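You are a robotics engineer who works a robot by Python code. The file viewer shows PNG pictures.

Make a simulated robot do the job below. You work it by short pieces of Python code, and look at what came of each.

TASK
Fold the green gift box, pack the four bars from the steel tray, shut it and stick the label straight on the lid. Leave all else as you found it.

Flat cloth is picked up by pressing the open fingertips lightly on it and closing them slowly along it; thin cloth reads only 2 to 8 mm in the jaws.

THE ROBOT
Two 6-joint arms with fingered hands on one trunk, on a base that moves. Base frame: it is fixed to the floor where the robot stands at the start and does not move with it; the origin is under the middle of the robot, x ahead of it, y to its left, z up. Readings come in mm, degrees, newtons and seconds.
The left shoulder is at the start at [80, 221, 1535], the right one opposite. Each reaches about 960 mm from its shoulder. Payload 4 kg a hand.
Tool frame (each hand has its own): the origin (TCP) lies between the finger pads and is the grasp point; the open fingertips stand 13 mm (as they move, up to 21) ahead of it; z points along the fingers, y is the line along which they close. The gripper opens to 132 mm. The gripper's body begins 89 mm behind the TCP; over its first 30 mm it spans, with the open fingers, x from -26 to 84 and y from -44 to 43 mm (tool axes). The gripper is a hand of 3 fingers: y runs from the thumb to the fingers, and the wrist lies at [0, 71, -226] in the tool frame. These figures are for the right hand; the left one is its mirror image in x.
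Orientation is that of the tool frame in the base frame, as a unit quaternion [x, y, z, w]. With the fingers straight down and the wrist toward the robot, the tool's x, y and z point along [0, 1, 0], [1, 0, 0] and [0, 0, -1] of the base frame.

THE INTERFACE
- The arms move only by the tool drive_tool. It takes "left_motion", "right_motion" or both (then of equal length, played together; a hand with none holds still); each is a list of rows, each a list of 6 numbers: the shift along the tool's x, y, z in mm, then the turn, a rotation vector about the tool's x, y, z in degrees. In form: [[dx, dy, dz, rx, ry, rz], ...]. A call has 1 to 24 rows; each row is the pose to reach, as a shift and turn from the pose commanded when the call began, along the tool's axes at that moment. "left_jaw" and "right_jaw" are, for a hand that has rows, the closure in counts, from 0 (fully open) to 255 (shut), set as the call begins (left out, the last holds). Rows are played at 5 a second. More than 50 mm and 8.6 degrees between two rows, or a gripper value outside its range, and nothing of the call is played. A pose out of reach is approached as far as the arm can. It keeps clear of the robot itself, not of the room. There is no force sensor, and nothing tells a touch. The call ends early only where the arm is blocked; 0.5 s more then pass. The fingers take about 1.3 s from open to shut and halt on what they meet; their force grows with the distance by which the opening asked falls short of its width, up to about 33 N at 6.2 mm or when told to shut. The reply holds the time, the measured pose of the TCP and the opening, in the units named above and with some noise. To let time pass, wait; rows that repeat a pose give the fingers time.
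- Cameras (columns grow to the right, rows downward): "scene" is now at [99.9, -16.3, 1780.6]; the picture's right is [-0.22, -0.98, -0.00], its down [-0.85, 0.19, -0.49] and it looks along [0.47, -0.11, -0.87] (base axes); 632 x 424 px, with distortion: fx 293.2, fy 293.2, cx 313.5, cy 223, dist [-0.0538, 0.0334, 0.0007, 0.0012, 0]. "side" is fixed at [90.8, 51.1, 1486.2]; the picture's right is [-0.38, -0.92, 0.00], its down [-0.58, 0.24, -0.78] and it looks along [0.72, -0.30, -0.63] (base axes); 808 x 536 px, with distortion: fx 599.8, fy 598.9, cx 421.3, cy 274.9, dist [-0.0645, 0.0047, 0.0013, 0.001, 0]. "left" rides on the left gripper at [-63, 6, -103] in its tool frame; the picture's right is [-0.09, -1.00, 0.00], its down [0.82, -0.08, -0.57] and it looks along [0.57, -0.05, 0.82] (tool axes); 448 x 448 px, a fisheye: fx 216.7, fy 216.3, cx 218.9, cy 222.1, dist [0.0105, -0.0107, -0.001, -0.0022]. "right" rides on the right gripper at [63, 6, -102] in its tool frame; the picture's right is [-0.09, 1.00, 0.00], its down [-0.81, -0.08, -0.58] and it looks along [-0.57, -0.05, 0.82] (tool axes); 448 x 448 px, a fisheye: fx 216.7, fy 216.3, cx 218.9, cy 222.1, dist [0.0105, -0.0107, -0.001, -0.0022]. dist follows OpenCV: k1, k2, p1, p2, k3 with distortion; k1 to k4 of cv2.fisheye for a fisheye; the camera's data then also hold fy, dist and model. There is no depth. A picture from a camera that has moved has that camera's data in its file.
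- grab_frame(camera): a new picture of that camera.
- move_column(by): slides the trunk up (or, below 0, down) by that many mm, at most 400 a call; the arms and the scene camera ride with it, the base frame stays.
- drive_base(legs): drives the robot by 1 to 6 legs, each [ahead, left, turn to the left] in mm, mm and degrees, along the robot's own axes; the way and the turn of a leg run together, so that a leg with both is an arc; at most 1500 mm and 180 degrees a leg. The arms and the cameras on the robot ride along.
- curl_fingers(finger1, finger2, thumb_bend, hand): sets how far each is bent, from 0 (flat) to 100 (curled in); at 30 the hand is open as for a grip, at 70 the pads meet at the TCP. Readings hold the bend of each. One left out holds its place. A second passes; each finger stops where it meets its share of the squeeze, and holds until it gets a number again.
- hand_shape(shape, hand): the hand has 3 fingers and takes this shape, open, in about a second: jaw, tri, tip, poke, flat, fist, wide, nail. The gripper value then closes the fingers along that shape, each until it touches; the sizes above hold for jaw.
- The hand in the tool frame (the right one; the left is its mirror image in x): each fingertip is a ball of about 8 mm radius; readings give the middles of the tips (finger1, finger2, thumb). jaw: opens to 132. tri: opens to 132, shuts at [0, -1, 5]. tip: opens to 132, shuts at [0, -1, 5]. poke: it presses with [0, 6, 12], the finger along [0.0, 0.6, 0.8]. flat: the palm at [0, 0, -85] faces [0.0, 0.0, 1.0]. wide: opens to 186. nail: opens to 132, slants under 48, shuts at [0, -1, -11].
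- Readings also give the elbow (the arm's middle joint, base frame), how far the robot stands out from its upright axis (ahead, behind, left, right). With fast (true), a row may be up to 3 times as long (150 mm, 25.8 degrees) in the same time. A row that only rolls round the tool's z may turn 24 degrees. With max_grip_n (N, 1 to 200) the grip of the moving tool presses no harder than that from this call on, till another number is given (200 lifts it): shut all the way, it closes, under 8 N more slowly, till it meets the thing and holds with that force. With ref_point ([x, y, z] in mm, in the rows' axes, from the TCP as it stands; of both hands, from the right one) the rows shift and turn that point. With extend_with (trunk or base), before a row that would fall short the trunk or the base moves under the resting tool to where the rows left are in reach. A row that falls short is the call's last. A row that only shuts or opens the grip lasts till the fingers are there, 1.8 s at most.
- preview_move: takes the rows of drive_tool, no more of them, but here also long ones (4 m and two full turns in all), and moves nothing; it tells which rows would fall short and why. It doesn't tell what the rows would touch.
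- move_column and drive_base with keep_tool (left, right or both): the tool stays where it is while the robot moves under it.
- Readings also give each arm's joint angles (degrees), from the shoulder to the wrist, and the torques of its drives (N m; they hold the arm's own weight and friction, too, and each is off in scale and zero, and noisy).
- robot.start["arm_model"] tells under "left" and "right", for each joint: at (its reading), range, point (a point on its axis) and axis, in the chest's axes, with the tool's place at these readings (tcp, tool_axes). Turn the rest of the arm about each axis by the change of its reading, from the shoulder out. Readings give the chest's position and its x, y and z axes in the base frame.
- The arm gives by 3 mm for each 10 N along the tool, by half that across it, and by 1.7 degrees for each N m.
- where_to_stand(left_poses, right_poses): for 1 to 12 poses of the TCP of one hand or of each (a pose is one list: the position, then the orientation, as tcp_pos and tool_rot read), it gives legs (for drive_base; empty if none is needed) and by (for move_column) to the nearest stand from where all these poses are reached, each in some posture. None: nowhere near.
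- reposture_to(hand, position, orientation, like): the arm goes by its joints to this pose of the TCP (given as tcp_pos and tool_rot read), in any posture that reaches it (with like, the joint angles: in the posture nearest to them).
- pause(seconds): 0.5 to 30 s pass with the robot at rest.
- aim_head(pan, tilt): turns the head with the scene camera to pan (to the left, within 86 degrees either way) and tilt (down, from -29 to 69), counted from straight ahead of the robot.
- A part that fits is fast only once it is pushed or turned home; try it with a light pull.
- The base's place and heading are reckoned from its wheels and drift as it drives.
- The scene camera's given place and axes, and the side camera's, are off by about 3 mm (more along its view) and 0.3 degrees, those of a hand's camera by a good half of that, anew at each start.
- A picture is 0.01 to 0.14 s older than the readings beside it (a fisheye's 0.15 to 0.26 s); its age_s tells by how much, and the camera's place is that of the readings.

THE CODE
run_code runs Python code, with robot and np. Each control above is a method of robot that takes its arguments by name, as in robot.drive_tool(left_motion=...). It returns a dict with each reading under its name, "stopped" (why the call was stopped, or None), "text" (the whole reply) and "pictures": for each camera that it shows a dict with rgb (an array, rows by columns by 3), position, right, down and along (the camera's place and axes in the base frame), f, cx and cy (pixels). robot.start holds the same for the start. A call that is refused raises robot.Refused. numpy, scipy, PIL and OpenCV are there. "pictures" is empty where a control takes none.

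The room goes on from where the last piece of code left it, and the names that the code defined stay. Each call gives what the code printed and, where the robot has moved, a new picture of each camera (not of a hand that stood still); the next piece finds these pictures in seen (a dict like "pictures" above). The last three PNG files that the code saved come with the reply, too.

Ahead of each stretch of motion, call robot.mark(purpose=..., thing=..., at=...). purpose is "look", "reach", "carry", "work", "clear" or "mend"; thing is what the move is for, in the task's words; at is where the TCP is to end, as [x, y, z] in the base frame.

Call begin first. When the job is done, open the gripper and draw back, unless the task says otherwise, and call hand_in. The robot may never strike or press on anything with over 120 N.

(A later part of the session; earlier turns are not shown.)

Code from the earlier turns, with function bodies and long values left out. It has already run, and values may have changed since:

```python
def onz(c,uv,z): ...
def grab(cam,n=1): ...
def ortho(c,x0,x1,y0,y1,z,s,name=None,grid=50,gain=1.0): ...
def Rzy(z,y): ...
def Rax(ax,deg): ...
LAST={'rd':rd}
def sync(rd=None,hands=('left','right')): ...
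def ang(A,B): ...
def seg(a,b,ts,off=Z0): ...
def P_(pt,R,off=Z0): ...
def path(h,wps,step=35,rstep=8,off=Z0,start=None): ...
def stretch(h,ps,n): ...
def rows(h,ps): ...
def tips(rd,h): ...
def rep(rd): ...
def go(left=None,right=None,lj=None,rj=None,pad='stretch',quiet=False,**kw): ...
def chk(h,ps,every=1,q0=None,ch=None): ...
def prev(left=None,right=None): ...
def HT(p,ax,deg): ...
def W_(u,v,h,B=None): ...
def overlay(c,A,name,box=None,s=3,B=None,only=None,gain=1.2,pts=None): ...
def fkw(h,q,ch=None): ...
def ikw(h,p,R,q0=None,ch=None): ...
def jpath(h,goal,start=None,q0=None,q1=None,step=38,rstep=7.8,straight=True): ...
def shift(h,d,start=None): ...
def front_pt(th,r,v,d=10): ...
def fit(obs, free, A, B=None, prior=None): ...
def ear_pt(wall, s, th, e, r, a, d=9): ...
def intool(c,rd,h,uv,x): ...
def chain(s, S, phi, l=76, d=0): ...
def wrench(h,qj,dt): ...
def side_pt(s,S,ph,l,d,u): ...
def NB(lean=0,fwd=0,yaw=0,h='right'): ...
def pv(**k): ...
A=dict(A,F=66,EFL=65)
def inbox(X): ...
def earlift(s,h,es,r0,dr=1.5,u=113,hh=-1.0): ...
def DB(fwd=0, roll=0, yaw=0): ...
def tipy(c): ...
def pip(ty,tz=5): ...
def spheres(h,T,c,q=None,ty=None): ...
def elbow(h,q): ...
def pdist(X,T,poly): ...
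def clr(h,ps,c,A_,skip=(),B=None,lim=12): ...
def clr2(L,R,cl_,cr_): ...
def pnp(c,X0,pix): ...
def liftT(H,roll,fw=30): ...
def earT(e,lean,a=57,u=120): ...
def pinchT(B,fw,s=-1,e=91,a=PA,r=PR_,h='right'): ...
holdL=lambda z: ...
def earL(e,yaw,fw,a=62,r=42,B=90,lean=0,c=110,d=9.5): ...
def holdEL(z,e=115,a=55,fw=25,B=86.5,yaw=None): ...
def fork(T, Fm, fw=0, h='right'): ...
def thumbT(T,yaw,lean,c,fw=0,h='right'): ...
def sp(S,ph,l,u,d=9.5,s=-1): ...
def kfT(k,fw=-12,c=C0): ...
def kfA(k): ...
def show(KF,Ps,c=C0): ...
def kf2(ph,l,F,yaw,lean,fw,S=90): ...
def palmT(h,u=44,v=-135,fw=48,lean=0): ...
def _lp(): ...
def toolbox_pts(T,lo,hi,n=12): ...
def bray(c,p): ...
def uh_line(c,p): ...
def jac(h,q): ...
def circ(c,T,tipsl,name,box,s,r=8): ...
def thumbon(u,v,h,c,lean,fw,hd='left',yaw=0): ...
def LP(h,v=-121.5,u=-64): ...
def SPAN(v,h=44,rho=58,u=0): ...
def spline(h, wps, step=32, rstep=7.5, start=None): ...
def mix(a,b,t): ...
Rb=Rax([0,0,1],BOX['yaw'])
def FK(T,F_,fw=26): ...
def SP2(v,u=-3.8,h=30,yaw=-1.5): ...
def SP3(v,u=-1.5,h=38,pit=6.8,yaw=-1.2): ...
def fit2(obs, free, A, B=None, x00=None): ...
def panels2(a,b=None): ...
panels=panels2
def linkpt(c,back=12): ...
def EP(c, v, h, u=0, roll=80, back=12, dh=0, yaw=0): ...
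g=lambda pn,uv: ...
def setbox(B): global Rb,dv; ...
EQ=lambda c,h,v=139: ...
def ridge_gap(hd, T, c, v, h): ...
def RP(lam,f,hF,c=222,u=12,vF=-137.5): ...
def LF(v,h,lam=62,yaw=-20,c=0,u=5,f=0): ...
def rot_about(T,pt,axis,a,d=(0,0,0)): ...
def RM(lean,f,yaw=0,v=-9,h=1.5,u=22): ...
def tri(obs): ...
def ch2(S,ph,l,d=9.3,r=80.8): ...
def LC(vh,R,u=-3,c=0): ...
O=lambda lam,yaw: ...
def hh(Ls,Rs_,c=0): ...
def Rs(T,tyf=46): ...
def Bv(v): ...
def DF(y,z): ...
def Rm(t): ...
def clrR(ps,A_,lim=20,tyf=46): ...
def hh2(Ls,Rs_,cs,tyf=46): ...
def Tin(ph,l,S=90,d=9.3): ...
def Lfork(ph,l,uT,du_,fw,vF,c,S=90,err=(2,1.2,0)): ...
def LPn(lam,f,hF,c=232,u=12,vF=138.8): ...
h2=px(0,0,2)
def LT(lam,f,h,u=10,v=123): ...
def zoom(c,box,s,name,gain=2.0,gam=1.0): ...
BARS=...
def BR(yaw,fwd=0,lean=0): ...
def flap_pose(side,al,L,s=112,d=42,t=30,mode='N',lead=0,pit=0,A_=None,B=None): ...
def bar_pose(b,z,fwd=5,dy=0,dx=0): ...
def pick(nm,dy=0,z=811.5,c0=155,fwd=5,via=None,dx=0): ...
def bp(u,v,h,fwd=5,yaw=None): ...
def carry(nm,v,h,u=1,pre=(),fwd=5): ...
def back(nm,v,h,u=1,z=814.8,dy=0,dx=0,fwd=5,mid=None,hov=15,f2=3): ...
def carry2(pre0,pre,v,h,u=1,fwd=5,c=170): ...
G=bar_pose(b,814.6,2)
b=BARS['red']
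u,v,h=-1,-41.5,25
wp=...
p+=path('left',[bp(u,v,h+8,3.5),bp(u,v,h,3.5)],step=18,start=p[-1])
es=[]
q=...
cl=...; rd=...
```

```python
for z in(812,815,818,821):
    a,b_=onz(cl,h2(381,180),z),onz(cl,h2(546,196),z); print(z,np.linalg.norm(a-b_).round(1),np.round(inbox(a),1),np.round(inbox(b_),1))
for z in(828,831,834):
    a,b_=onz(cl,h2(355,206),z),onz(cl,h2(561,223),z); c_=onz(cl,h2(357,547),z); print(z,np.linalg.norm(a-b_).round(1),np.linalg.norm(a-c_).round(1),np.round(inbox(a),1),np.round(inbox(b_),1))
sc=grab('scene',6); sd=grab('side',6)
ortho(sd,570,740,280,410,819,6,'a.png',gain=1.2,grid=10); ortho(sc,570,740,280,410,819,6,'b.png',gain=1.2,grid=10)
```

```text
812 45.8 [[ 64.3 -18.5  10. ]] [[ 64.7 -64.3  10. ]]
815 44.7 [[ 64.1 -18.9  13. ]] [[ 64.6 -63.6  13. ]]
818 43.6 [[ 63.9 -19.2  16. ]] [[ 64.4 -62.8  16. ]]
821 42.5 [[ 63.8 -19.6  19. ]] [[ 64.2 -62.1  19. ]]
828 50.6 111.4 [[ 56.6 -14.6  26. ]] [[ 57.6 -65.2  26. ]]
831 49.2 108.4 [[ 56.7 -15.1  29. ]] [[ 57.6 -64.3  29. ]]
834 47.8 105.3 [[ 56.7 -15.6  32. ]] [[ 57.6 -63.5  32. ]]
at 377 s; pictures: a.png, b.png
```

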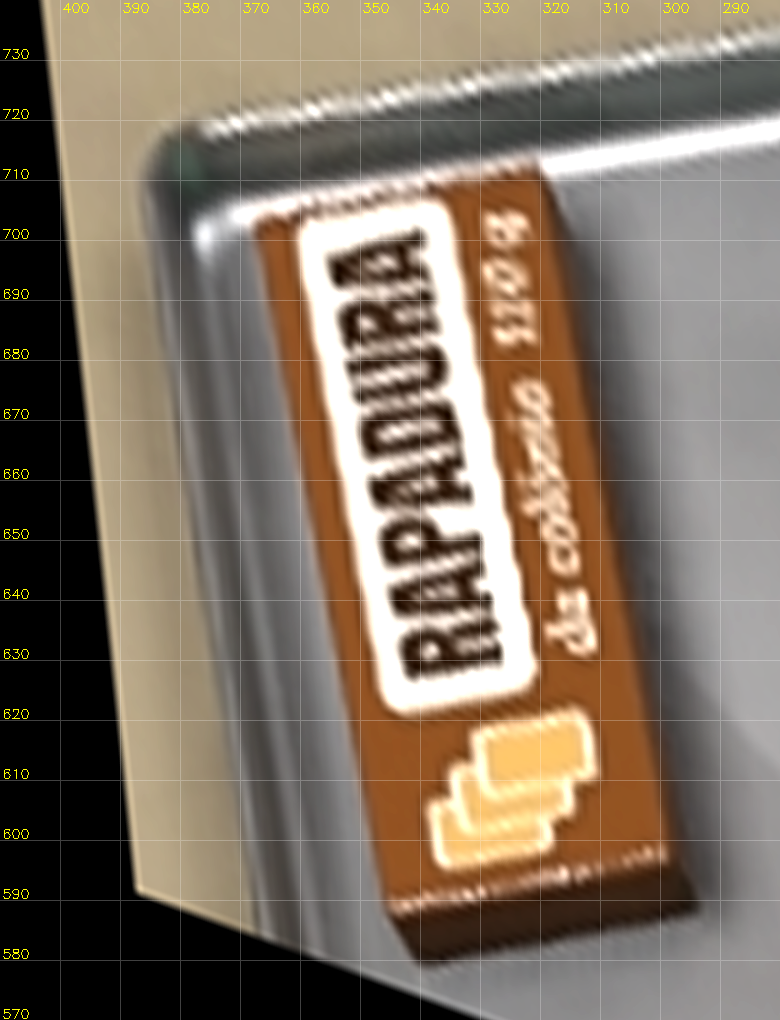

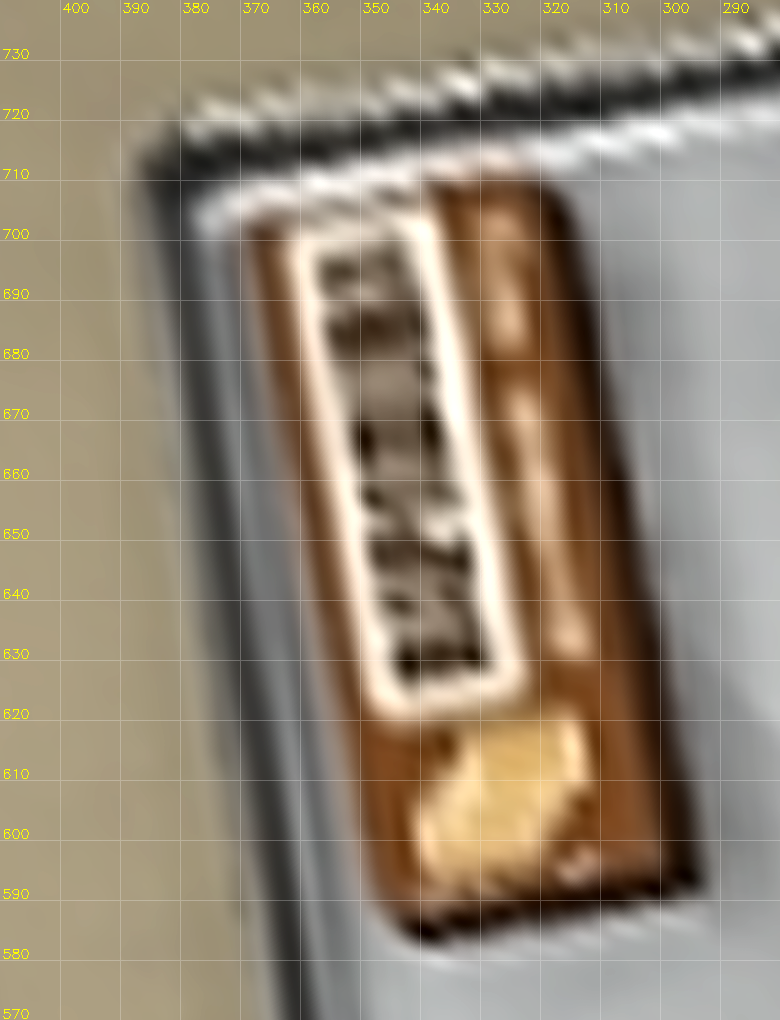

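```python
BARS['brown'].update(c=(650,332.5),yaw=11); b=BARS['brown']; u,v,h=-1,-41.5,25
p=[bp(u,v,h-1.5,3.5),bp(u,v,h,3.5),bp(u,v,h+9,3.5)]
H=bar_pose(b,850,6,dy=-3)
wp=[bp(u-3,v+6,66,7),bp(-9,v+58,106,11),bp(-14,190,112,14),P_([630,200,896],BR(10,11),[0,0,5]),H]
p+=spline('left',wp,step=36,rstep=7.3,start=p[-1])
q=LAST['rd']['left_joint angles']; es=[]
for P in p: q,e=ikw('left',*P,q0=q); es.append((round(q[5]),round(q[3]),round(e)))
print(es); clr('left',p,150,A,lim=20)
if max(e for _,_,e in es)<1.5:
    robot.mark(purpose='clear',thing='red bar: let go in the box',at=[float(x) for x in p[5][0]])
    rd=go(left=p[:3],lj=152,max_grip_n=12,quiet=True); print(rd['left_width'])
    robot.mark(purpose='reach',thing='brown bar (RAPADURA)',at=[float(x) for x in bar_pose(b,814.5,4)[0]])
    rd=go(left=p[3:],lj=140)
    cl=grab('left',4); ortho(cl,580,730,280,400,819,7,'b.png',gain=1.0,grid=10)
```

```text
[(-65, 75, 0), (-65, 75, 0), (-67, 77, 0), (-70, 87, 0), (-74, 96, 0), (-76, 102, 0), (-78, 106, 0), (-81, 110, 0), (-83, 113, 0), (-86, 115, 0), (-89, 115, 0), (-93, 114, 0), (-96, 113, 0), (-100, 110, 0), (-103, 107, 0), (-105, 104, 0), (-107, 99, 0), (-108, 94, 0), (-109, 88, 0), (-109, 79, 0), (-107, 69, 0), (-104, 57, 0)]
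left clear {'base': (13.8, 0, 'f10'), 'L': (11.5, 0, 'cam'), 'EFR': (12.5, 0, 'th4'), 'EBR': (14.7, 0, 'th4'), 'SR': (14.5, 0, 'th4'), 'PR': (7.6, 2, 'th4'), 'IR': (7.5, 0, 'th4'), 'table': (16.8, 0, 'f10'), 'SL': (19.4, 7, 'f10'), 'PL': (19.4, 7, 'f10')}
52.5
t 382.3 stopped None chest [133.2, -212.6, 1440.3]
left tcp [654.3 334.6 856.2] err [4.2 5.1 1.2] aerr [-0.4 -0.1 -0.2] w 59.2 q [44.5, 30.9, 0.0, 56.1, 37.2, -104.3, 58.3]
   tips [[659.2, 372.9, 852.0], [636.1, 368.5, 849.7], [662.4, 296.1, 853.1]] local [[-11.5, 36.7, 5.2], [12.1, 36.7, 5.0], [-0.4, -39.3, 3.5]] tq [1.31, 14.51, -0.69, 9.01, 0.65, -0.26, 0.23]
right tcp [ 742.5 -469.3 1088.1] err [-2.3 -3.5 -0.3] aerr [0.1 0.2 0.1] w 54.0 q [15.4, 22.1, 0.0, 106.6, 23.4, -89.1, -163.0]
   tips [[706.4, -468.4, 1079.5], [711.6, -449.4, 1091.8], [777.4, -475.7, 1082.5]] local [[11.6, 34.8, 5.9], [-11.6, 34.8, 4.6], [0.2, -35.7, 3.8]] tq [-0.73, 15.95, -0.57, 5.82, 0.3, 0.35, -0.04]
at 382 s; pictures: scene, left, side, b.png
```

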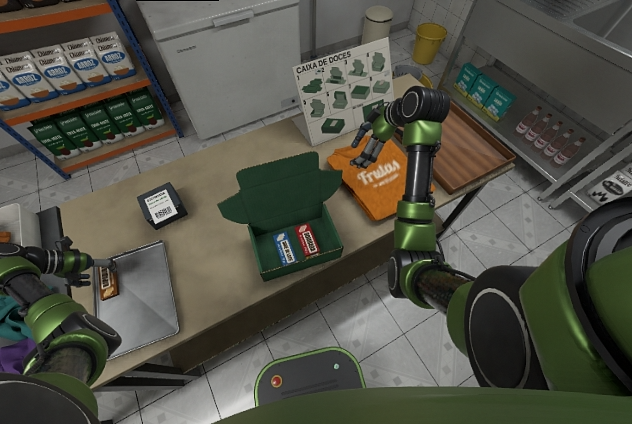

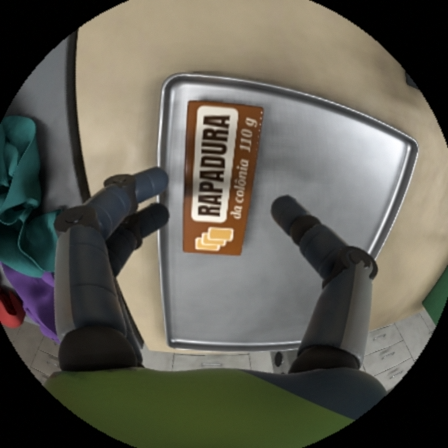

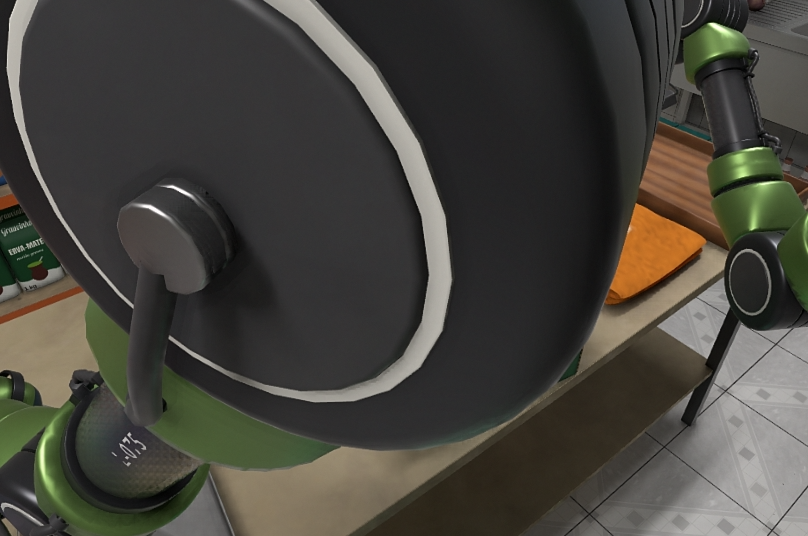

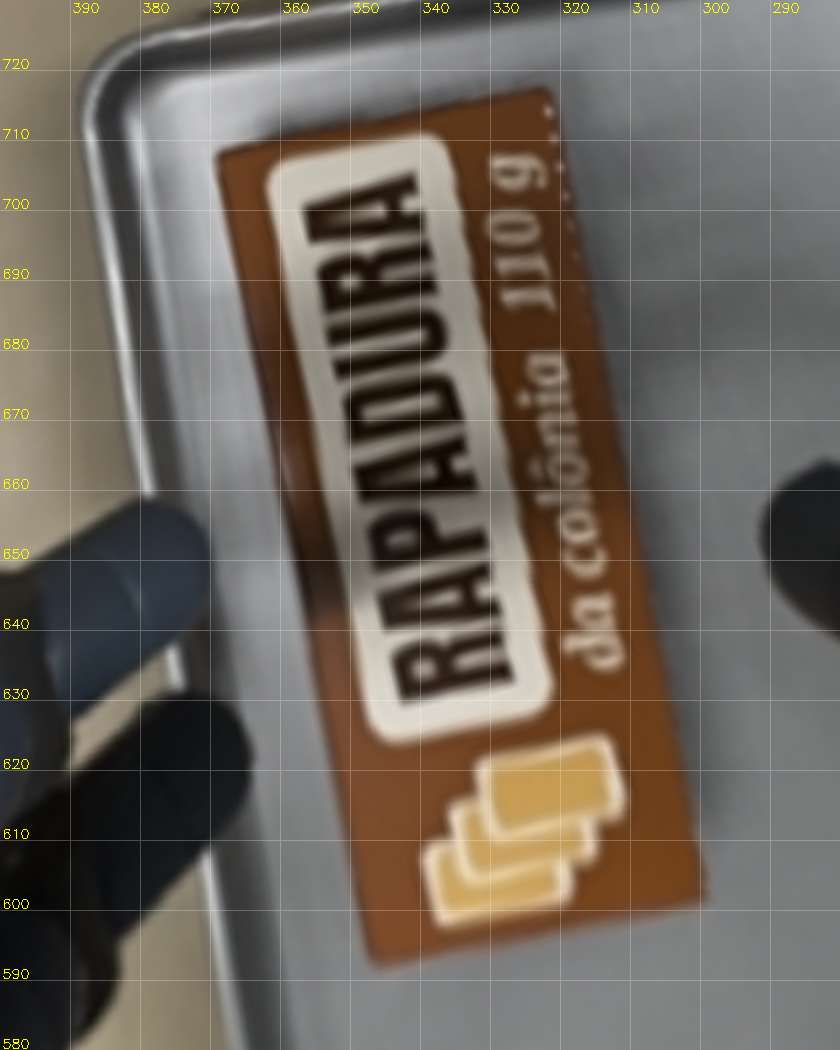

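```python
b=BARS['brown']
p=[bar_pose(b,834,5,dy=-6),bar_pose(b,824,4,dy=-6.5),bar_pose(b,818.5,4,dy=-7)]
rd=go(left=p)
G=bar_pose(b,813.8,4,dy=-10)
rd=go(left=[bar_pose(b,816,4,dy=-9),G,G,G],lj=255,max_grip_n=12)
cl=grab('left',3); overlay(cl,None,'b.png',s=2,gain=1.0)
```

```text
t 384.1 stopped None chest [133.1, -212.7, 1440.3]
left tcp [654.6 328.6 823.9] err [3.6 3.  0.4] aerr [-0.  -0.3 -0.1] w 59.3 q [43.6, 32.7, 0.0, 47.8, 35.5, -99.5, 56.0]
   tips [[659.3, 366.9, 819.5], [636.2, 362.4, 818.0], [662.7, 290.1, 820.5]] local [[-11.5, 36.7, 5.2], [12.1, 36.7, 5.0], [-0.4, -39.3, 3.5]] tq [0.67, 14.71, -0.64, 8.65, 0.8, -0.46, 0.28]
right tcp [ 742.5 -469.5 1088. ] err [-2.3 -3.7 -0.4] aerr [0.1 0.2 0. ] w 54.0 q [15.4, 22.1, 0.0, 106.5, 23.4, -89.1, -163.0]
   tips [[706.4, -468.5, 1079.4], [711.6, -449.5, 1091.7], [777.4, -476.0, 1082.4]] local [[11.6, 34.8, 5.9], [-11.6, 34.8, 4.6], [0.2, -35.7, 3.8]] tq [-0.7, 16.55, -0.68, 5.3, 0.35, 0.46, -0.03]
t 385.4 stopped None chest [133.0, -212.9, 1440.3]
left tcp [657.1 324.9 819.6] err [5.5 2.3 0.8] aerr [ 0.1 -0.1 -0.2] w 46.5 q [43.2, 32.7, 0.0, 46.9, 35.5, -98.6, 55.8]
   tips [[662.7, 357.8, 815.7], [640.0, 353.2, 813.7], [663.7, 294.8, 816.6]] local [[-11.4, 31.3, 4.8], [11.9, 31.0, 5.1], [-0.6, -30.8, 3.0]] tq [1.03, 14.55, -0.62, 8.2, 0.73, -0.29, 0.19]
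right tcp [ 742.5 -469.7 1087.9] err [-2.3 -3.9 -0.5] aerr [0.1 0.2 0. ] w 54.0 q [15.4, 22.1, 0.0, 106.5, 23.4, -89.1, -163.0]
   tips [[706.4, -468.7, 1079.3], [711.6, -449.7, 1091.6], [777.4, -476.2, 1082.3]] local [[11.6, 34.8, 5.9], [-11.6, 34.8, 4.6], [0.2, -35.7, 3.8]] tq [-0.67, 16.6, -0.64, 5.58, 0.34, 0.43, -0.01]
at 385 s; pictures: scene, left, side, b.png
```

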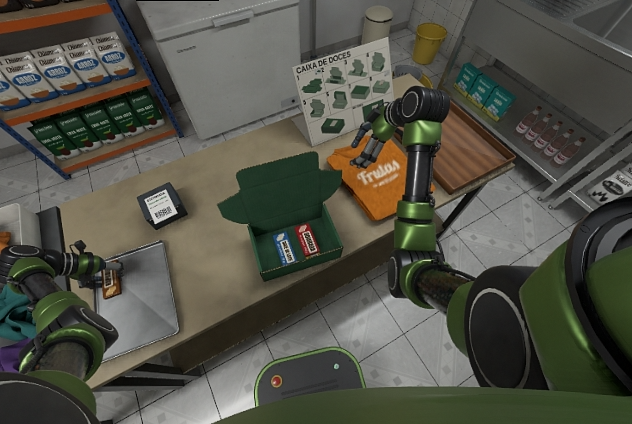

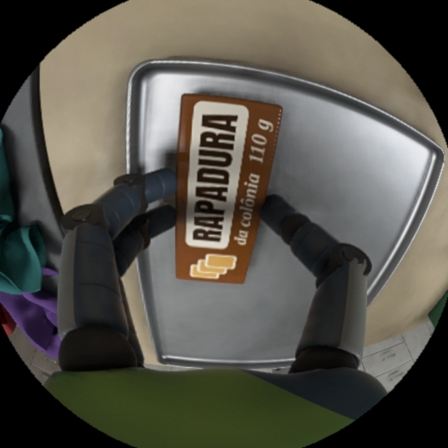

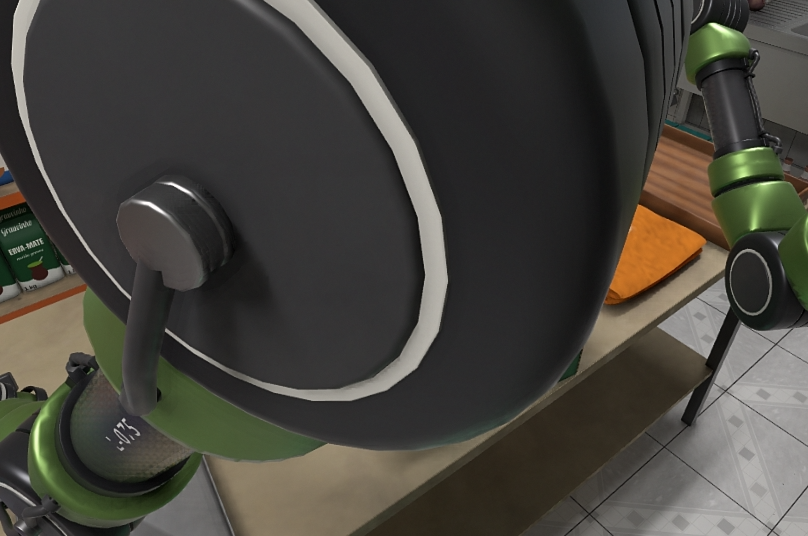

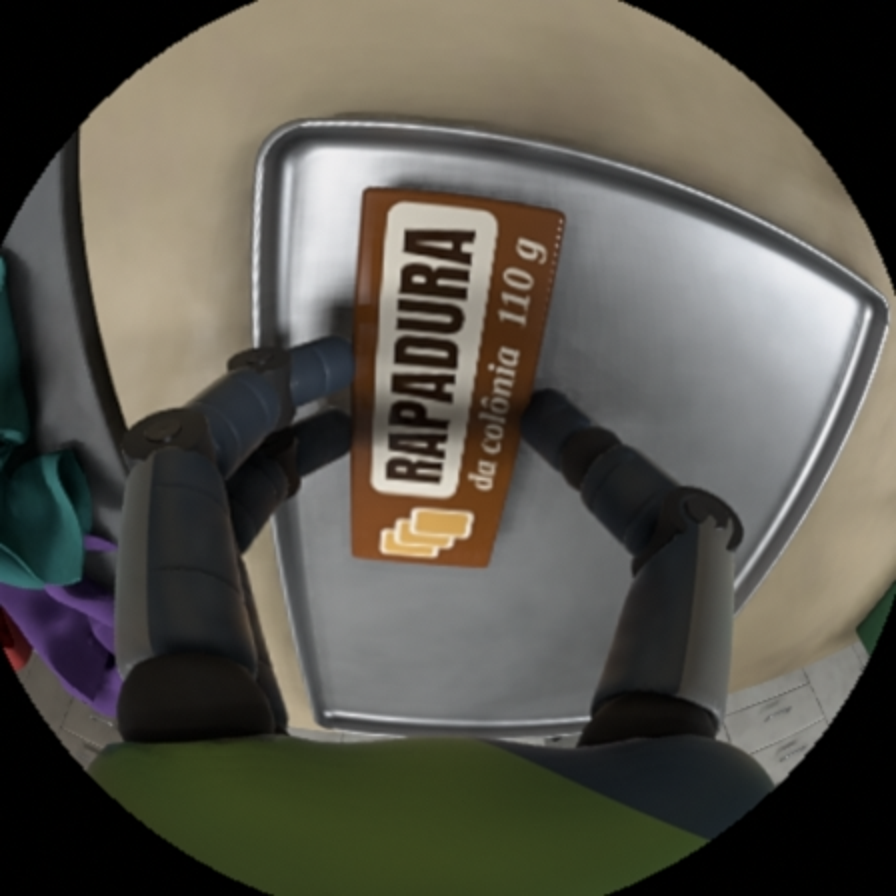

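```python
b=BARS['brown']; u,v,h=0,38,25.5
p=[bar_pose(b,822,4,dy=-11),bar_pose(b,840,5,dy=-14)]
wp=[P_([642,280,878],BR(10,9),[0,0,5]),P_([622,130,910],BR(8,13),[0,0,5]),bp(-14,205,122,13),bp(-8,105,118,11),bp(u-3,v+8,90,7),bp(u,v,h+24,5)]
p+=spline('left',wp,step=36,rstep=7.3,start=p[-1]); p+=path('left',[bp(u,v,h+8,4),bp(u,v,h,4)],step=18,start=p[-1])
q=LAST['rd']['left_joint angles']; es=[]
for P in p: q,e=ikw('left',*P,q0=q); es.append((round(q[5]),round(q[6]),round(e)))
print(es); clr('left',p,166,A,lim=20); print(np.round(inbox(np.array([x[0] for x in p])))[::2])
if max(e for _,_,e in es)<1.5:
    robot.mark(purpose='carry',thing='brown bar into the box',at=[float(x) for x in p[-1][0]])
    rd=go(left=p)
    cl=grab('left',3); overlay(cl,A,'b.png',s=2,gain=1.2)
```

```text
[(-100, 57, 0), (-103, 60, 0), (-108, 64, 0), (-109, 67, 0), (-110, 70, 0), (-109, 73, 0), (-108, 76, 0), (-106, 79, 0), (-104, 83, 0), (-101, 87, 0), (-98, 91, 0), (-95, 96, 0), (-92, 100, 0), (-89, 105, 0), (-86, 109, 0), (-84, 113, 0), (-81, 117, 0), (-78, 118, 0), (-74, 115, 0), (-73, 114, 0), (-72, 113, 0)]
left clear {'table': (13.2, 0, 'f10'), 'L': (11.7, 20, 'cam'), 'PL': (13.2, 19, 'f24'), 'IL': (13.2, 20, 'f14'), 'EFL': (17.7, 20, 'f14'), 'EBL': (17.9, 20, 'f24'), 'base': (15.7, 20, 'f10')}
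[[ 81. 582.  25.]
 [ 70. 556.  71.]
 [ 52. 496.  96.]
 [ 34. 425. 109.]
 [ 17. 355. 117.]
 [ -1. 285. 124.]
 [-14. 214. 127.]
 [-13. 142. 125.]
 [ -6.  68. 112.]
 [ -0.  38.  54.]
 [ -0.  38.  30.]]
t 390.9 stopped None chest [132.3, -215.5, 1440.2]
left tcp [ 637.6 -226.9  833.1] err [1.7 1.7 0.6] aerr [ 0.  -0.1 -0.4] w 46.3 q [-22.0, 7.9, 0.0, 86.0, 34.4, -72.2, 112.7]
   tips [[645.7, -194.5, 829.1], [622.7, -197.4, 827.2], [641.9, -257.4, 830.2]] local [[-11.4, 31.3, 4.8], [11.9, 31.0, 5.1], [-0.6, -30.8, 3.0]] tq [1.89, 9.86, -0.56, 10.46, 0.8, 0.04, 0.18]
right tcp [ 743.3 -470.6 1087.1] err [-1.5 -4.8 -1.3] aerr [0.1 0.2 0. ] w 54.0 q [15.4, 22.1, 0.0, 106.5, 23.4, -89.1, -163.0]
   tips [[707.2, -469.6, 1078.5], [712.4, -450.6, 1090.8], [778.2, -477.1, 1081.5]] local [[11.6, 34.8, 5.9], [-11.6, 34.8, 4.6], [0.2, -35.7, 3.8]] tq [-0.99, 16.26, -0.27, 5.27, 0.35, 0.51, 0.0]
at 391 s; pictures: scene, left, side, b.png
```

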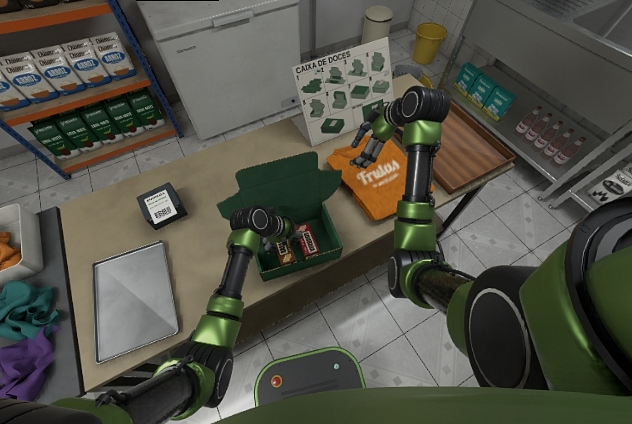

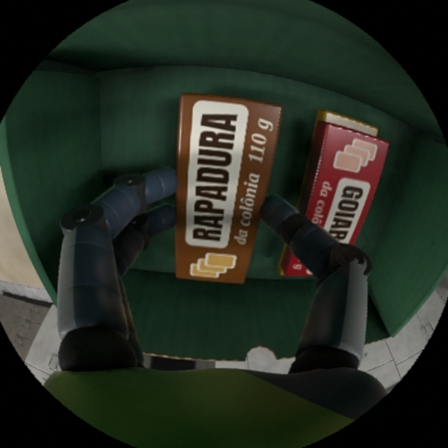

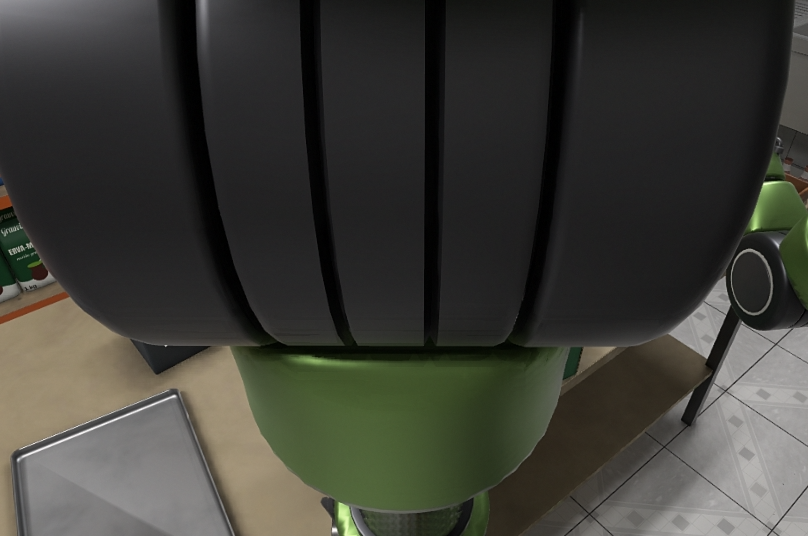

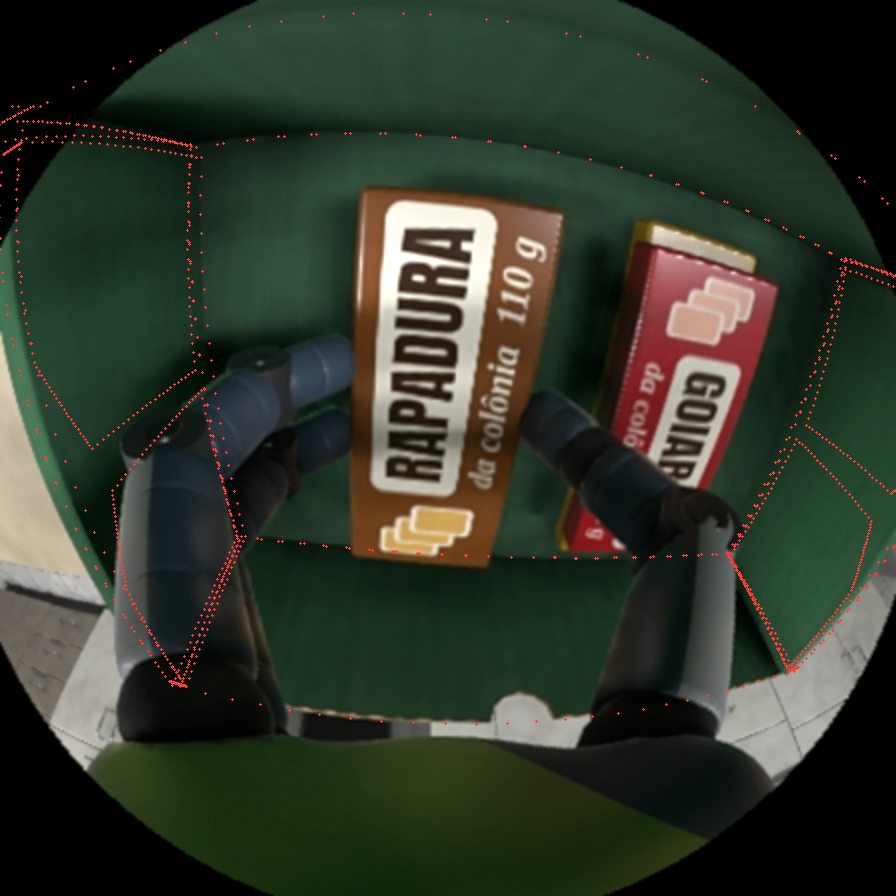

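```python
def fp(side,al,L,s=112,d=42,t=30,be=0,lead=0,dz=0,A_=None,B=None):
    mode='N' if side>0 else 'M'
    a=dict(A_ or A); k='DL' if side>0 else 'DR'; a[k]=al; a['L']=L; T=panels(a,B)[k][0]; Rp=T[:3,:3]
    p=Rp@[160+s,side*(117+d),0]+T[:3,3]; y=-Rp[:,2]*(1 if mode=='N' else -1); z=Rp@[-np.cos(np.radians(t)),-side*np.sin(np.radians(t)),0]
    R=np.c_[np.cross(y,z),y,z]; ax=np.cross(-z,Rp[:,2]); R=Rax(Rp[:,0],side*lead)@Rax(ax,be)@R
    return P_(p+[0,0,dz],R,[0,0,4.5])
ch=np.array(LAST['rd']['chest position'])
for side,h in((1,'left'),(-1,'right')):
  for t in(20,30,40):
    for b0,b1,ld in((30,0,0),(35,10,8),(20,0,15),(25,-10,15)):
        q=np.array([-10,10,0,80,0,-90,40]) if side>0 else np.array([0,10,0,80,20,-80,-150]); out=[]
        for al,L in((0,0),(30,0),(65,0),(100,0),(100,27),(100,54)):
            w=al/100; q,e=ikw(h,*fp(side,al,L,t=t,be=b0+(b1-b0)*w,lead=ld*(1-w)),q0=q,ch=ch); out.append((np.round(q[4:]).astype(int).tolist(),round(e)))
        print(h,t,b0,b1,ld,out)
```

```text
left 20 30 0 0 [([26, -115, 23], 31), ([32, -115, 58], 15), ([34, -105, 92], 0), ([25, -86, 123], 0), ([11, -48, 116], 0), ([-61, -8, 172], 8)]
left 20 35 10 8 [([24, -115, 32], 8), ([25, -113, 63], 0), ([23, -103, 97], 0), ([14, -90, 127], 0), ([-7, -56, 130], 0), ([-61, -26, 172], 14)]
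left 20 20 0 15 [([32, -115, 40], 38), ([38, -115, 68], 10), ([36, -103, 96], 0), ([25, -86, 123], 0), ([11, -48, 116], 0), ([-61, -8, 172], 8)]
left 20 25 -10 15 [([29, -115, 40], 26), ([37, -115, 68], 9), ([42, -103, 95], 0), ([37, -81, 117], 0), ([33, -46, 95], 0), ([120, -11, -12], 0)]
left 30 30 0 0 [([36, -115, 22], 20), ([39, -113, 54], 0), ([34, -96, 86], 0), ([19, -77, 119], 0), ([0, -35, 119], 0), ([51, 20, 54], 0)]
left 30 35 10 8 [([34, -113, 30], 0), ([31, -105, 60], 0), ([22, -93, 93], 0), ([7, -82, 125], 0), ([-20, -45, 137], 0), ([-67, -25, 172], 40)]
left 30 20 0 15 [([41, -115, 37], 22), ([43, -111, 63], 0), ([36, -94, 90], 0), ([19, -77, 119], 0), ([0, -35, 119], 0), ([51, 20, 54], 0)]
left 30 25 -10 15 [([38, -115, 37], 9), ([42, -110, 63], 0), ([42, -95, 88], 0), ([32, -73, 111], 0), ([32, -33, 88], 0), ([-15, 18, 116], 0)]
left 40 30 0 0 [([46, -115, 19], 9), ([45, -105, 48], 0), ([36, -85, 79], 0), ([13, -66, 116], 0), ([-18, -23, 130], 0), ([36, 32, 63], 0)]
left 40 35 10 8 [([43, -108, 27], 0), ([37, -96, 54], 0), ([22, -81, 88], 0), ([-1, -71, 124], 0), ([-40, -36, 150], 0), ([-73, -26, 172], 66)]
left 40 20 0 15 [([49, -115, 33], 6), ([48, -103, 55], 0), ([36, -83, 82], 0), ([13, -66, 116], 0), ([-18, -23, 130], 0), ([36, 32, 63], 0)]
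left 40 25 -10 15 [([47, -113, 33], 0), ([47, -103, 56], 0), ([43, -85, 79], 0), ([29, -63, 104], 0), ([34, -19, 78], 0), ([-4, 30, 98], 0)]
right 20 30 0 0 [([14, -48, -172], 26), ([-17, -59, -141], 0), ([-42, -87, -109], 0), ([-47, -111, -83], 0), ([-50, -90, -56], 0), ([-70, -68, -9], 0)]
right 20 35 10 8 [([12, -38, -171], 0), ([-34, -56, -126], 0), ([-54, -87, -102], 0), ([-58, -113, -82], 0), ([-60, -99, -52], 0), ([-72, -84, -8], 0)]
right 20 20 0 15 [([6, -57, -164], 0), ([-22, -69, -133], 0), ([-41, -91, -107], 0), ([-47, -111, -83], 0), ([-50, -90, -56], 0), ([-70, -68, -9], 0)]
right 20 25 -10 15 [([3, -51, -162], 0), ([-23, -68, -132], 0), ([-35, -91, -109], 0), ([-36, -109, -85], 0), ([-39, -80, -61], 0), ([-68, -50, -12], 0)]
right 30 30 0 0 [([24, -49, -172], 24), ([-9, -53, -139], 0), ([-39, -79, -102], 0), ([-49, -105, -76], 0), ([-56, -83, -43], 0), ([-81, -69, 8], 0)]
right 30 35 10 8 [([22, -37, -171], 0), ([-28, -49, -121], 0), ([-53, -81, -93], 0), ([-60, -109, -74], 0), ([-64, -94, -40], 0), ([-78, -84, 7], 0)]
right 30 20 0 15 [([16, -54, -164], 0), ([-15, -62, -130], 0), ([-39, -82, -100], 0), ([-49, -105, -76], 0), ([-56, -83, -43], 0), ([-81, -69, 8], 0)]
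right 30 25 -10 15 [([14, -48, -162], 0), ([-16, -61, -129], 0), ([-32, -83, -103], 0), ([-38, -101, -79], 0), ([-46, -70, -49], 0), ([-85, -50, 10], 0)]
right 40 30 0 0 [([35, -49, -172], 22), ([1, -46, -138], 0), ([-38, -69, -94], 0), ([-52, -97, -67], 0), ([-64, -77, -29], 0), ([-91, -72, 24], 0)]
right 40 35 10 8 [([33, -36, -172], 0), ([-23, -42, -116], 0), ([-53, -74, -83], 0), ([-62, -103, -64], 0), ([-70, -90, -26], 0), ([-85, -86, 21], 0)]
right 40 20 0 15 [([27, -51, -164], 0), ([-7, -53, -127], 0), ([-38, -73, -91], 0), ([-52, -97, -67], 0), ([-64, -77, -29], 0), ([-91, -72, 24], 0)]
right 40 25 -10 15 [([25, -45, -162], 0), ([-8, -53, -127], 0), ([-31, -72, -96], 0), ([-41, -92, -71], 0), ([-57, -62, -34], 0), ([-100, -55, 29], 0)]
at 391 s; pictures: none, as the robot has not moved
```

```python
def flap_seq(side,keys,als,Ls,s=110,d=44,bias=None):
    # keys: (t,be,lead) at alpha=0, alpha=100, end of swing
    k0,k1,k2=[np.array(k,float) for k in keys]; out=[]; As=[]
    for i,al in enumerate(als):
        w=al/als[-1]; t,be,ld=k0+(k1-k0)*w; out.append(fp(side,al,0,s,d,t,be,ld,dz=-(bias or 0)*min(1,i/2))); As.append(dict(A,DL=al,DR=al))
    for L in Ls:
        w=L/Ls[-1]; t,be,ld=k1+(k2-k1)*w; out.append(fp(side,als[-1],L,s,d,t,be,ld,dz=-(bias or 0))); As.append(dict(A,DL=als[-1],DR=als[-1],L=L))
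    return out,As
als=np.linspace(0,99,13); Ls=np.linspace(0,52,9)[1:]
def ikseq(h,ps,q):
    Q=[];E=[]
    for P in ps: q,e=ikw(h,*P,q0=q); Q.append(q);E.append(e)
    Q=np.array(Q); return Q,max(E)
for keys in(((42,22,15),(25,-8,0),(18,-18,0)),((45,22,12),(25,-10,0),(15,-15,0)),((45,25,10),(22,-15,0),(15,-20,0))):
    ps,As=flap_seq(1,keys,als,Ls); Q,e=ikseq('left',ps,np.array([-10,10,0,80,40,-100,30]))
    print(keys,round(e,1),'maxstep',np.abs(np.diff(Q,axis=0)).max(0).round(),'rot',max(ang(a[1],b[1]) for a,b in zip(ps,ps[1:])).round(1)); print(np.round(Q[::4]).astype(int).tolist()); clr('left',ps,248,As,skip=('DL',),lim=25)
for keys in(((30,12,18),(25,-8,0),(20,-10,0)),((35,10,18),(25,0,0),(20,0,0))):
    ps,As=flap_seq(-1,keys,als,Ls); Q,e=ikseq('right',ps,np.array([0,10,0,80,20,-80,-150]))
    print(keys,round(e,1),'maxstep',np.abs(np.diff(Q,axis=0)).max(0).round(),'rot',max(ang(a[1],b[1]) for a,b in zip(ps,ps[1:])).round(1)); print(np.round(Q[::4]).astype(int).tolist()); clr('right',ps,248,As,skip=('DR',),lim=25)
```

```text
((42, 22, 15), (25, -8, 0), (18, -18, 0)) 0.0 maxstep [ 2.  6.  0.  5. 19.  9. 24.] rot 6.5
[[6, 11, 0, 101, 50, -114, 32], [0, 6, 0, 111, 47, -105, 60], [-6, 4, 0, 115, 41, -94, 87], [-13, 2, 0, 116, 33, -78, 114], [-17, -18, 0, 121, 41, -47, 87], [-18, -26, 0, 105, 97, -29, 13]]
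left clear {'T': (23.0, 12, 'cam'), 'L': (23.8, 20, 'f20'), 'EFL': (22.2, 20, 'f11'), 'SL': (17.9, 20, 'f11'), 'PL': (17.0, 20, 'f10'), 'IL': (17.0, 20, 'f10')}
((45, 22, 12), (25, -10, 0), (15, -15, 0)) 0.0 maxstep [ 2.  5.  0.  5. 19.  8. 24.] rot 6.8
[[7, 11, 0, 99, 53, -115, 28], [1, 6, 0, 110, 49, -106, 57], [-5, 3, 0, 115, 44, -94, 85], [-11, 2, 0, 116, 35, -78, 113], [-16, -18, 0, 121, 40, -48, 90], [-21, -26, 0, 108, 87, -24, 25]]
left clear {'L': (24.0, 20, 'f20'), 'T': (20.4, 20, 'cam'), 'EFL': (22.5, 20, 'f10'), 'SL': (18.8, 20, 'f11'), 'PL': (17.3, 20, 'f10'), 'IL': (17.3, 20, 'f10')}
((45, 25, 10), (22, -15, 0), (15, -20, 0)) 0.0 maxstep [ 2.  5.  0.  5. 14.  7. 19.] rot 7.1
[[7, 10, 0, 100, 52, -114, 26], [1, 6, 0, 109, 49, -107, 56], [-4, 5, 0, 113, 47, -97, 85], [-8, 2, 0, 115, 43, -79, 111], [-12, -17, 0, 120, 51, -52, 82], [-15, -26, 0, 106, 92, -35, 20]]
left clear {'L': (23.7, 20, 'f20'), 'EFL': (22.3, 20, 'f11'), 'SL': (18.0, 20, 'f11'), 'PL': (17.0, 20, 'f10'), 'IL': (17.0, 20, 'f10')}
((30, 12, 18), (25, -8, 0), (20, -10, 0)) 0.0 maxstep [ 2.  6.  0.  5.  9.  8. 14.] rot 6.2
[[8, 9, 0, 105, 17, -62, -162], [0, 6, 0, 112, -11, -70, -131], [-9, 7, 0, 113, -30, -87, -105], [-15, 11, 0, 108, -39, -105, -82], [-18, -12, 0, 120, -41, -79, -60], [-20, -25, 0, 109, -66, -50, -17]]
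right clear {'L': (21.5, 0, 'f20')}
((35, 10, 18), (25, 0, 0), (20, 0, 0)) 0.0 maxstep [ 3.  5.  0.  5.  8.  6. 12.] rot 6.5
[[10, 10, 0, 103, 23, -63, -163], [0, 4, 0, 113, -10, -67, -130], [-11, 5, 0, 113, -36, -85, -101], [-19, 12, 0, 105, -48, -107, -80], [-24, -9, 0, 117, -51, -88, -54], [-29, -21, 0, 107, -69, -68, -13]]
right clear {'L': (21.6, 20, 'f20')}
at 391 s; pictures: none, as the robot has not moved
```

```python
KL=((45,25,10),(22,-15,0),(15,-20,0)); KR=((33,10,18),(25,-4,0),(20,-5,0))
u,v,h=0,38,25.5
p=[bp(u,v,h-1.5,4),bp(u,v,h,4),bp(u,v,h+9,4)]
Lpre=fp(1,0,0,s=112,d=100,t=45,be=31,lead=14); print(np.round(inbox(Lpre[0])),np.round(Rb.T@Lpre[1],2))
Ra=bp(-8,70,112,14)
wp=[bp(u-3,v+4,66,8),Ra,(W_(-2,150,160),mix(Ra,Lpre,.4)),(W_(35,222,190),mix(Ra,Lpre,.8)),Lpre]
p+=spline('left',wp,step=34,rstep=7.3,start=p[-1])
Q,e=ikseq('left',p,LAST['rd']['left_joint angles']); print(len(p),e,np.round(Q[::2]).astype(int).tolist(),np.round(Q[-1]))
clr('left',p,152,A,lim=25); print(np.round(inbox(np.array([x[0] for x in p])))[::2])
Lg=fp(1,0,0,110,44,*KL[0]); pa=path('left',[Lg],step=15,start=Lpre); clr('left',pa,152,A,lim=25); print(ikseq('left',pa,Q[-1])[1])
Rg=fp(-1,0,0,110,44,*KR[0]); pb=path('right',[Rg],step=25); clr('right',pb,150,A,lim=25); print(ikseq('right',pb,LAST['rd']['right_joint angles'])[1])
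```

```text
[[ 90. 219. 194.]] [[-0.2  0.8  0.6]
 [ 0.7  0.6 -0.5]
 [-0.7  0.3 -0.6]]
15 1.0894784730943079e-11 [[-22, 8, 0, 85, 34, -71, 113], [-22, 8, 0, 87, 34, -73, 114], [-22, 2, 0, 104, 30, -77, 116], [-17, -3, 0, 114, 33, -83, 102], [-8, -6, 0, 119, 40, -90, 82], [3, -7, 0, 121, 46, -100, 61], [12, -3, 0, 118, 49, -108, 42], [13, 6, 0, 106, 49, -111, 25]] [  13.    6.    0.  106.   49. -111.   25.]
left clear {'base': (14.2, 0, 'f10'), 'L': (11.6, 0, 'cam'), 'EFL': (15.8, 0, 'f14'), 'EBL': (15.9, 0, 'f24'), 'SL': (18.3, 2, 'f14'), 'PL': (11.3, 2, 'f24'), 'IL': (11.3, 2, 'f14'), 'table': (17.2, 0, 'f10'), 'DL': (18.9, 14, 'th0')}
[[ -0.  38.  29.]
 [ -0.  38.  39.]
 [ -8.  59. 105.]
 [ -7. 100. 138.]
 [ -3. 143. 157.]
 [  9. 190. 176.]
 [ 34. 222. 190.]
 [ 90. 219. 194.]]
left clear {'DL': (17.4, 0, 'th0')}
8.194593308768773e-11
right clear {'DR': (19.6, 4, 'f20')}
5.271200909090003e-13
at 391 s; pictures: none, as the robot has not moved
```

```python
robot.mark(purpose='clear',thing='brown bar: let go in the box',at=[float(x) for x in p[5][0]])
rd=go(left=p[:3],lj=152,max_grip_n=12,quiet=True); print(rd['left_width'])
robot.mark(purpose='reach',thing='dust flaps of the lid',at=[float(x) for x in Lg[0]])
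Rmid=(Rg[0]-Rg[1][:,2]*50+np.array([2,4,0]),Rg[1])
rd=go(left=p[3:],right=path('right',[Rmid],step=8),lj=165,rj=165)
sc=grab('scene',4); cl=grab('left',4); cr=grab('right',4)
overlay(sc,A,'a.png',box=(190,140,370,290),s=5); overlay(cl,A,'b.png',s=2,gain=1.3); overlay(cr,A,'c.png',s=2,gain=1.3)
```

```text
52.1
t 395.6 stopped None chest [132.3, -214.3, 1440.7]
left tcp [704.9 -36.1 995.5] err [ 0.8  2.  -0. ] aerr [-0.   0.2 -0.1] w 46.6 q [13.4, 5.4, 0.0, 106.7, 49.3, -111.2, 24.5]
   tips [[734.4, -25.8, 1010.7], [726.5, -10.2, 994.6], [683.6, -58.9, 982.2]] local [[-12.5, 32.0, 5.5], [11.3, 31.5, 4.7], [0.5, -33.7, 3.5]] tq [0.94, 8.43, -0.72, 8.77, 0.81, 0.09, 0.07]
right tcp [ 741.3 -440.4 1036.4] err [-0.2 -2.7 -0.3] aerr [-0.   0.1 -0.1] w 47.2 q [12.6, 11.1, 0.0, 109.6, 22.4, -71.3, -163.2]
   tips [[710.6, -439.1, 1023.3], [715.1, -419.1, 1034.8], [772.7, -447.2, 1036.1]] local [[11.9, 30.8, 4.8], [-11.6, 31.2, 5.8], [-0.4, -31.9, 4.0]] tq [-1.14, 13.78, -0.68, 5.77, 0.29, 0.69, -0.01]
at 396 s; pictures: scene, right, left, side, a.png, b.png, c.png
```

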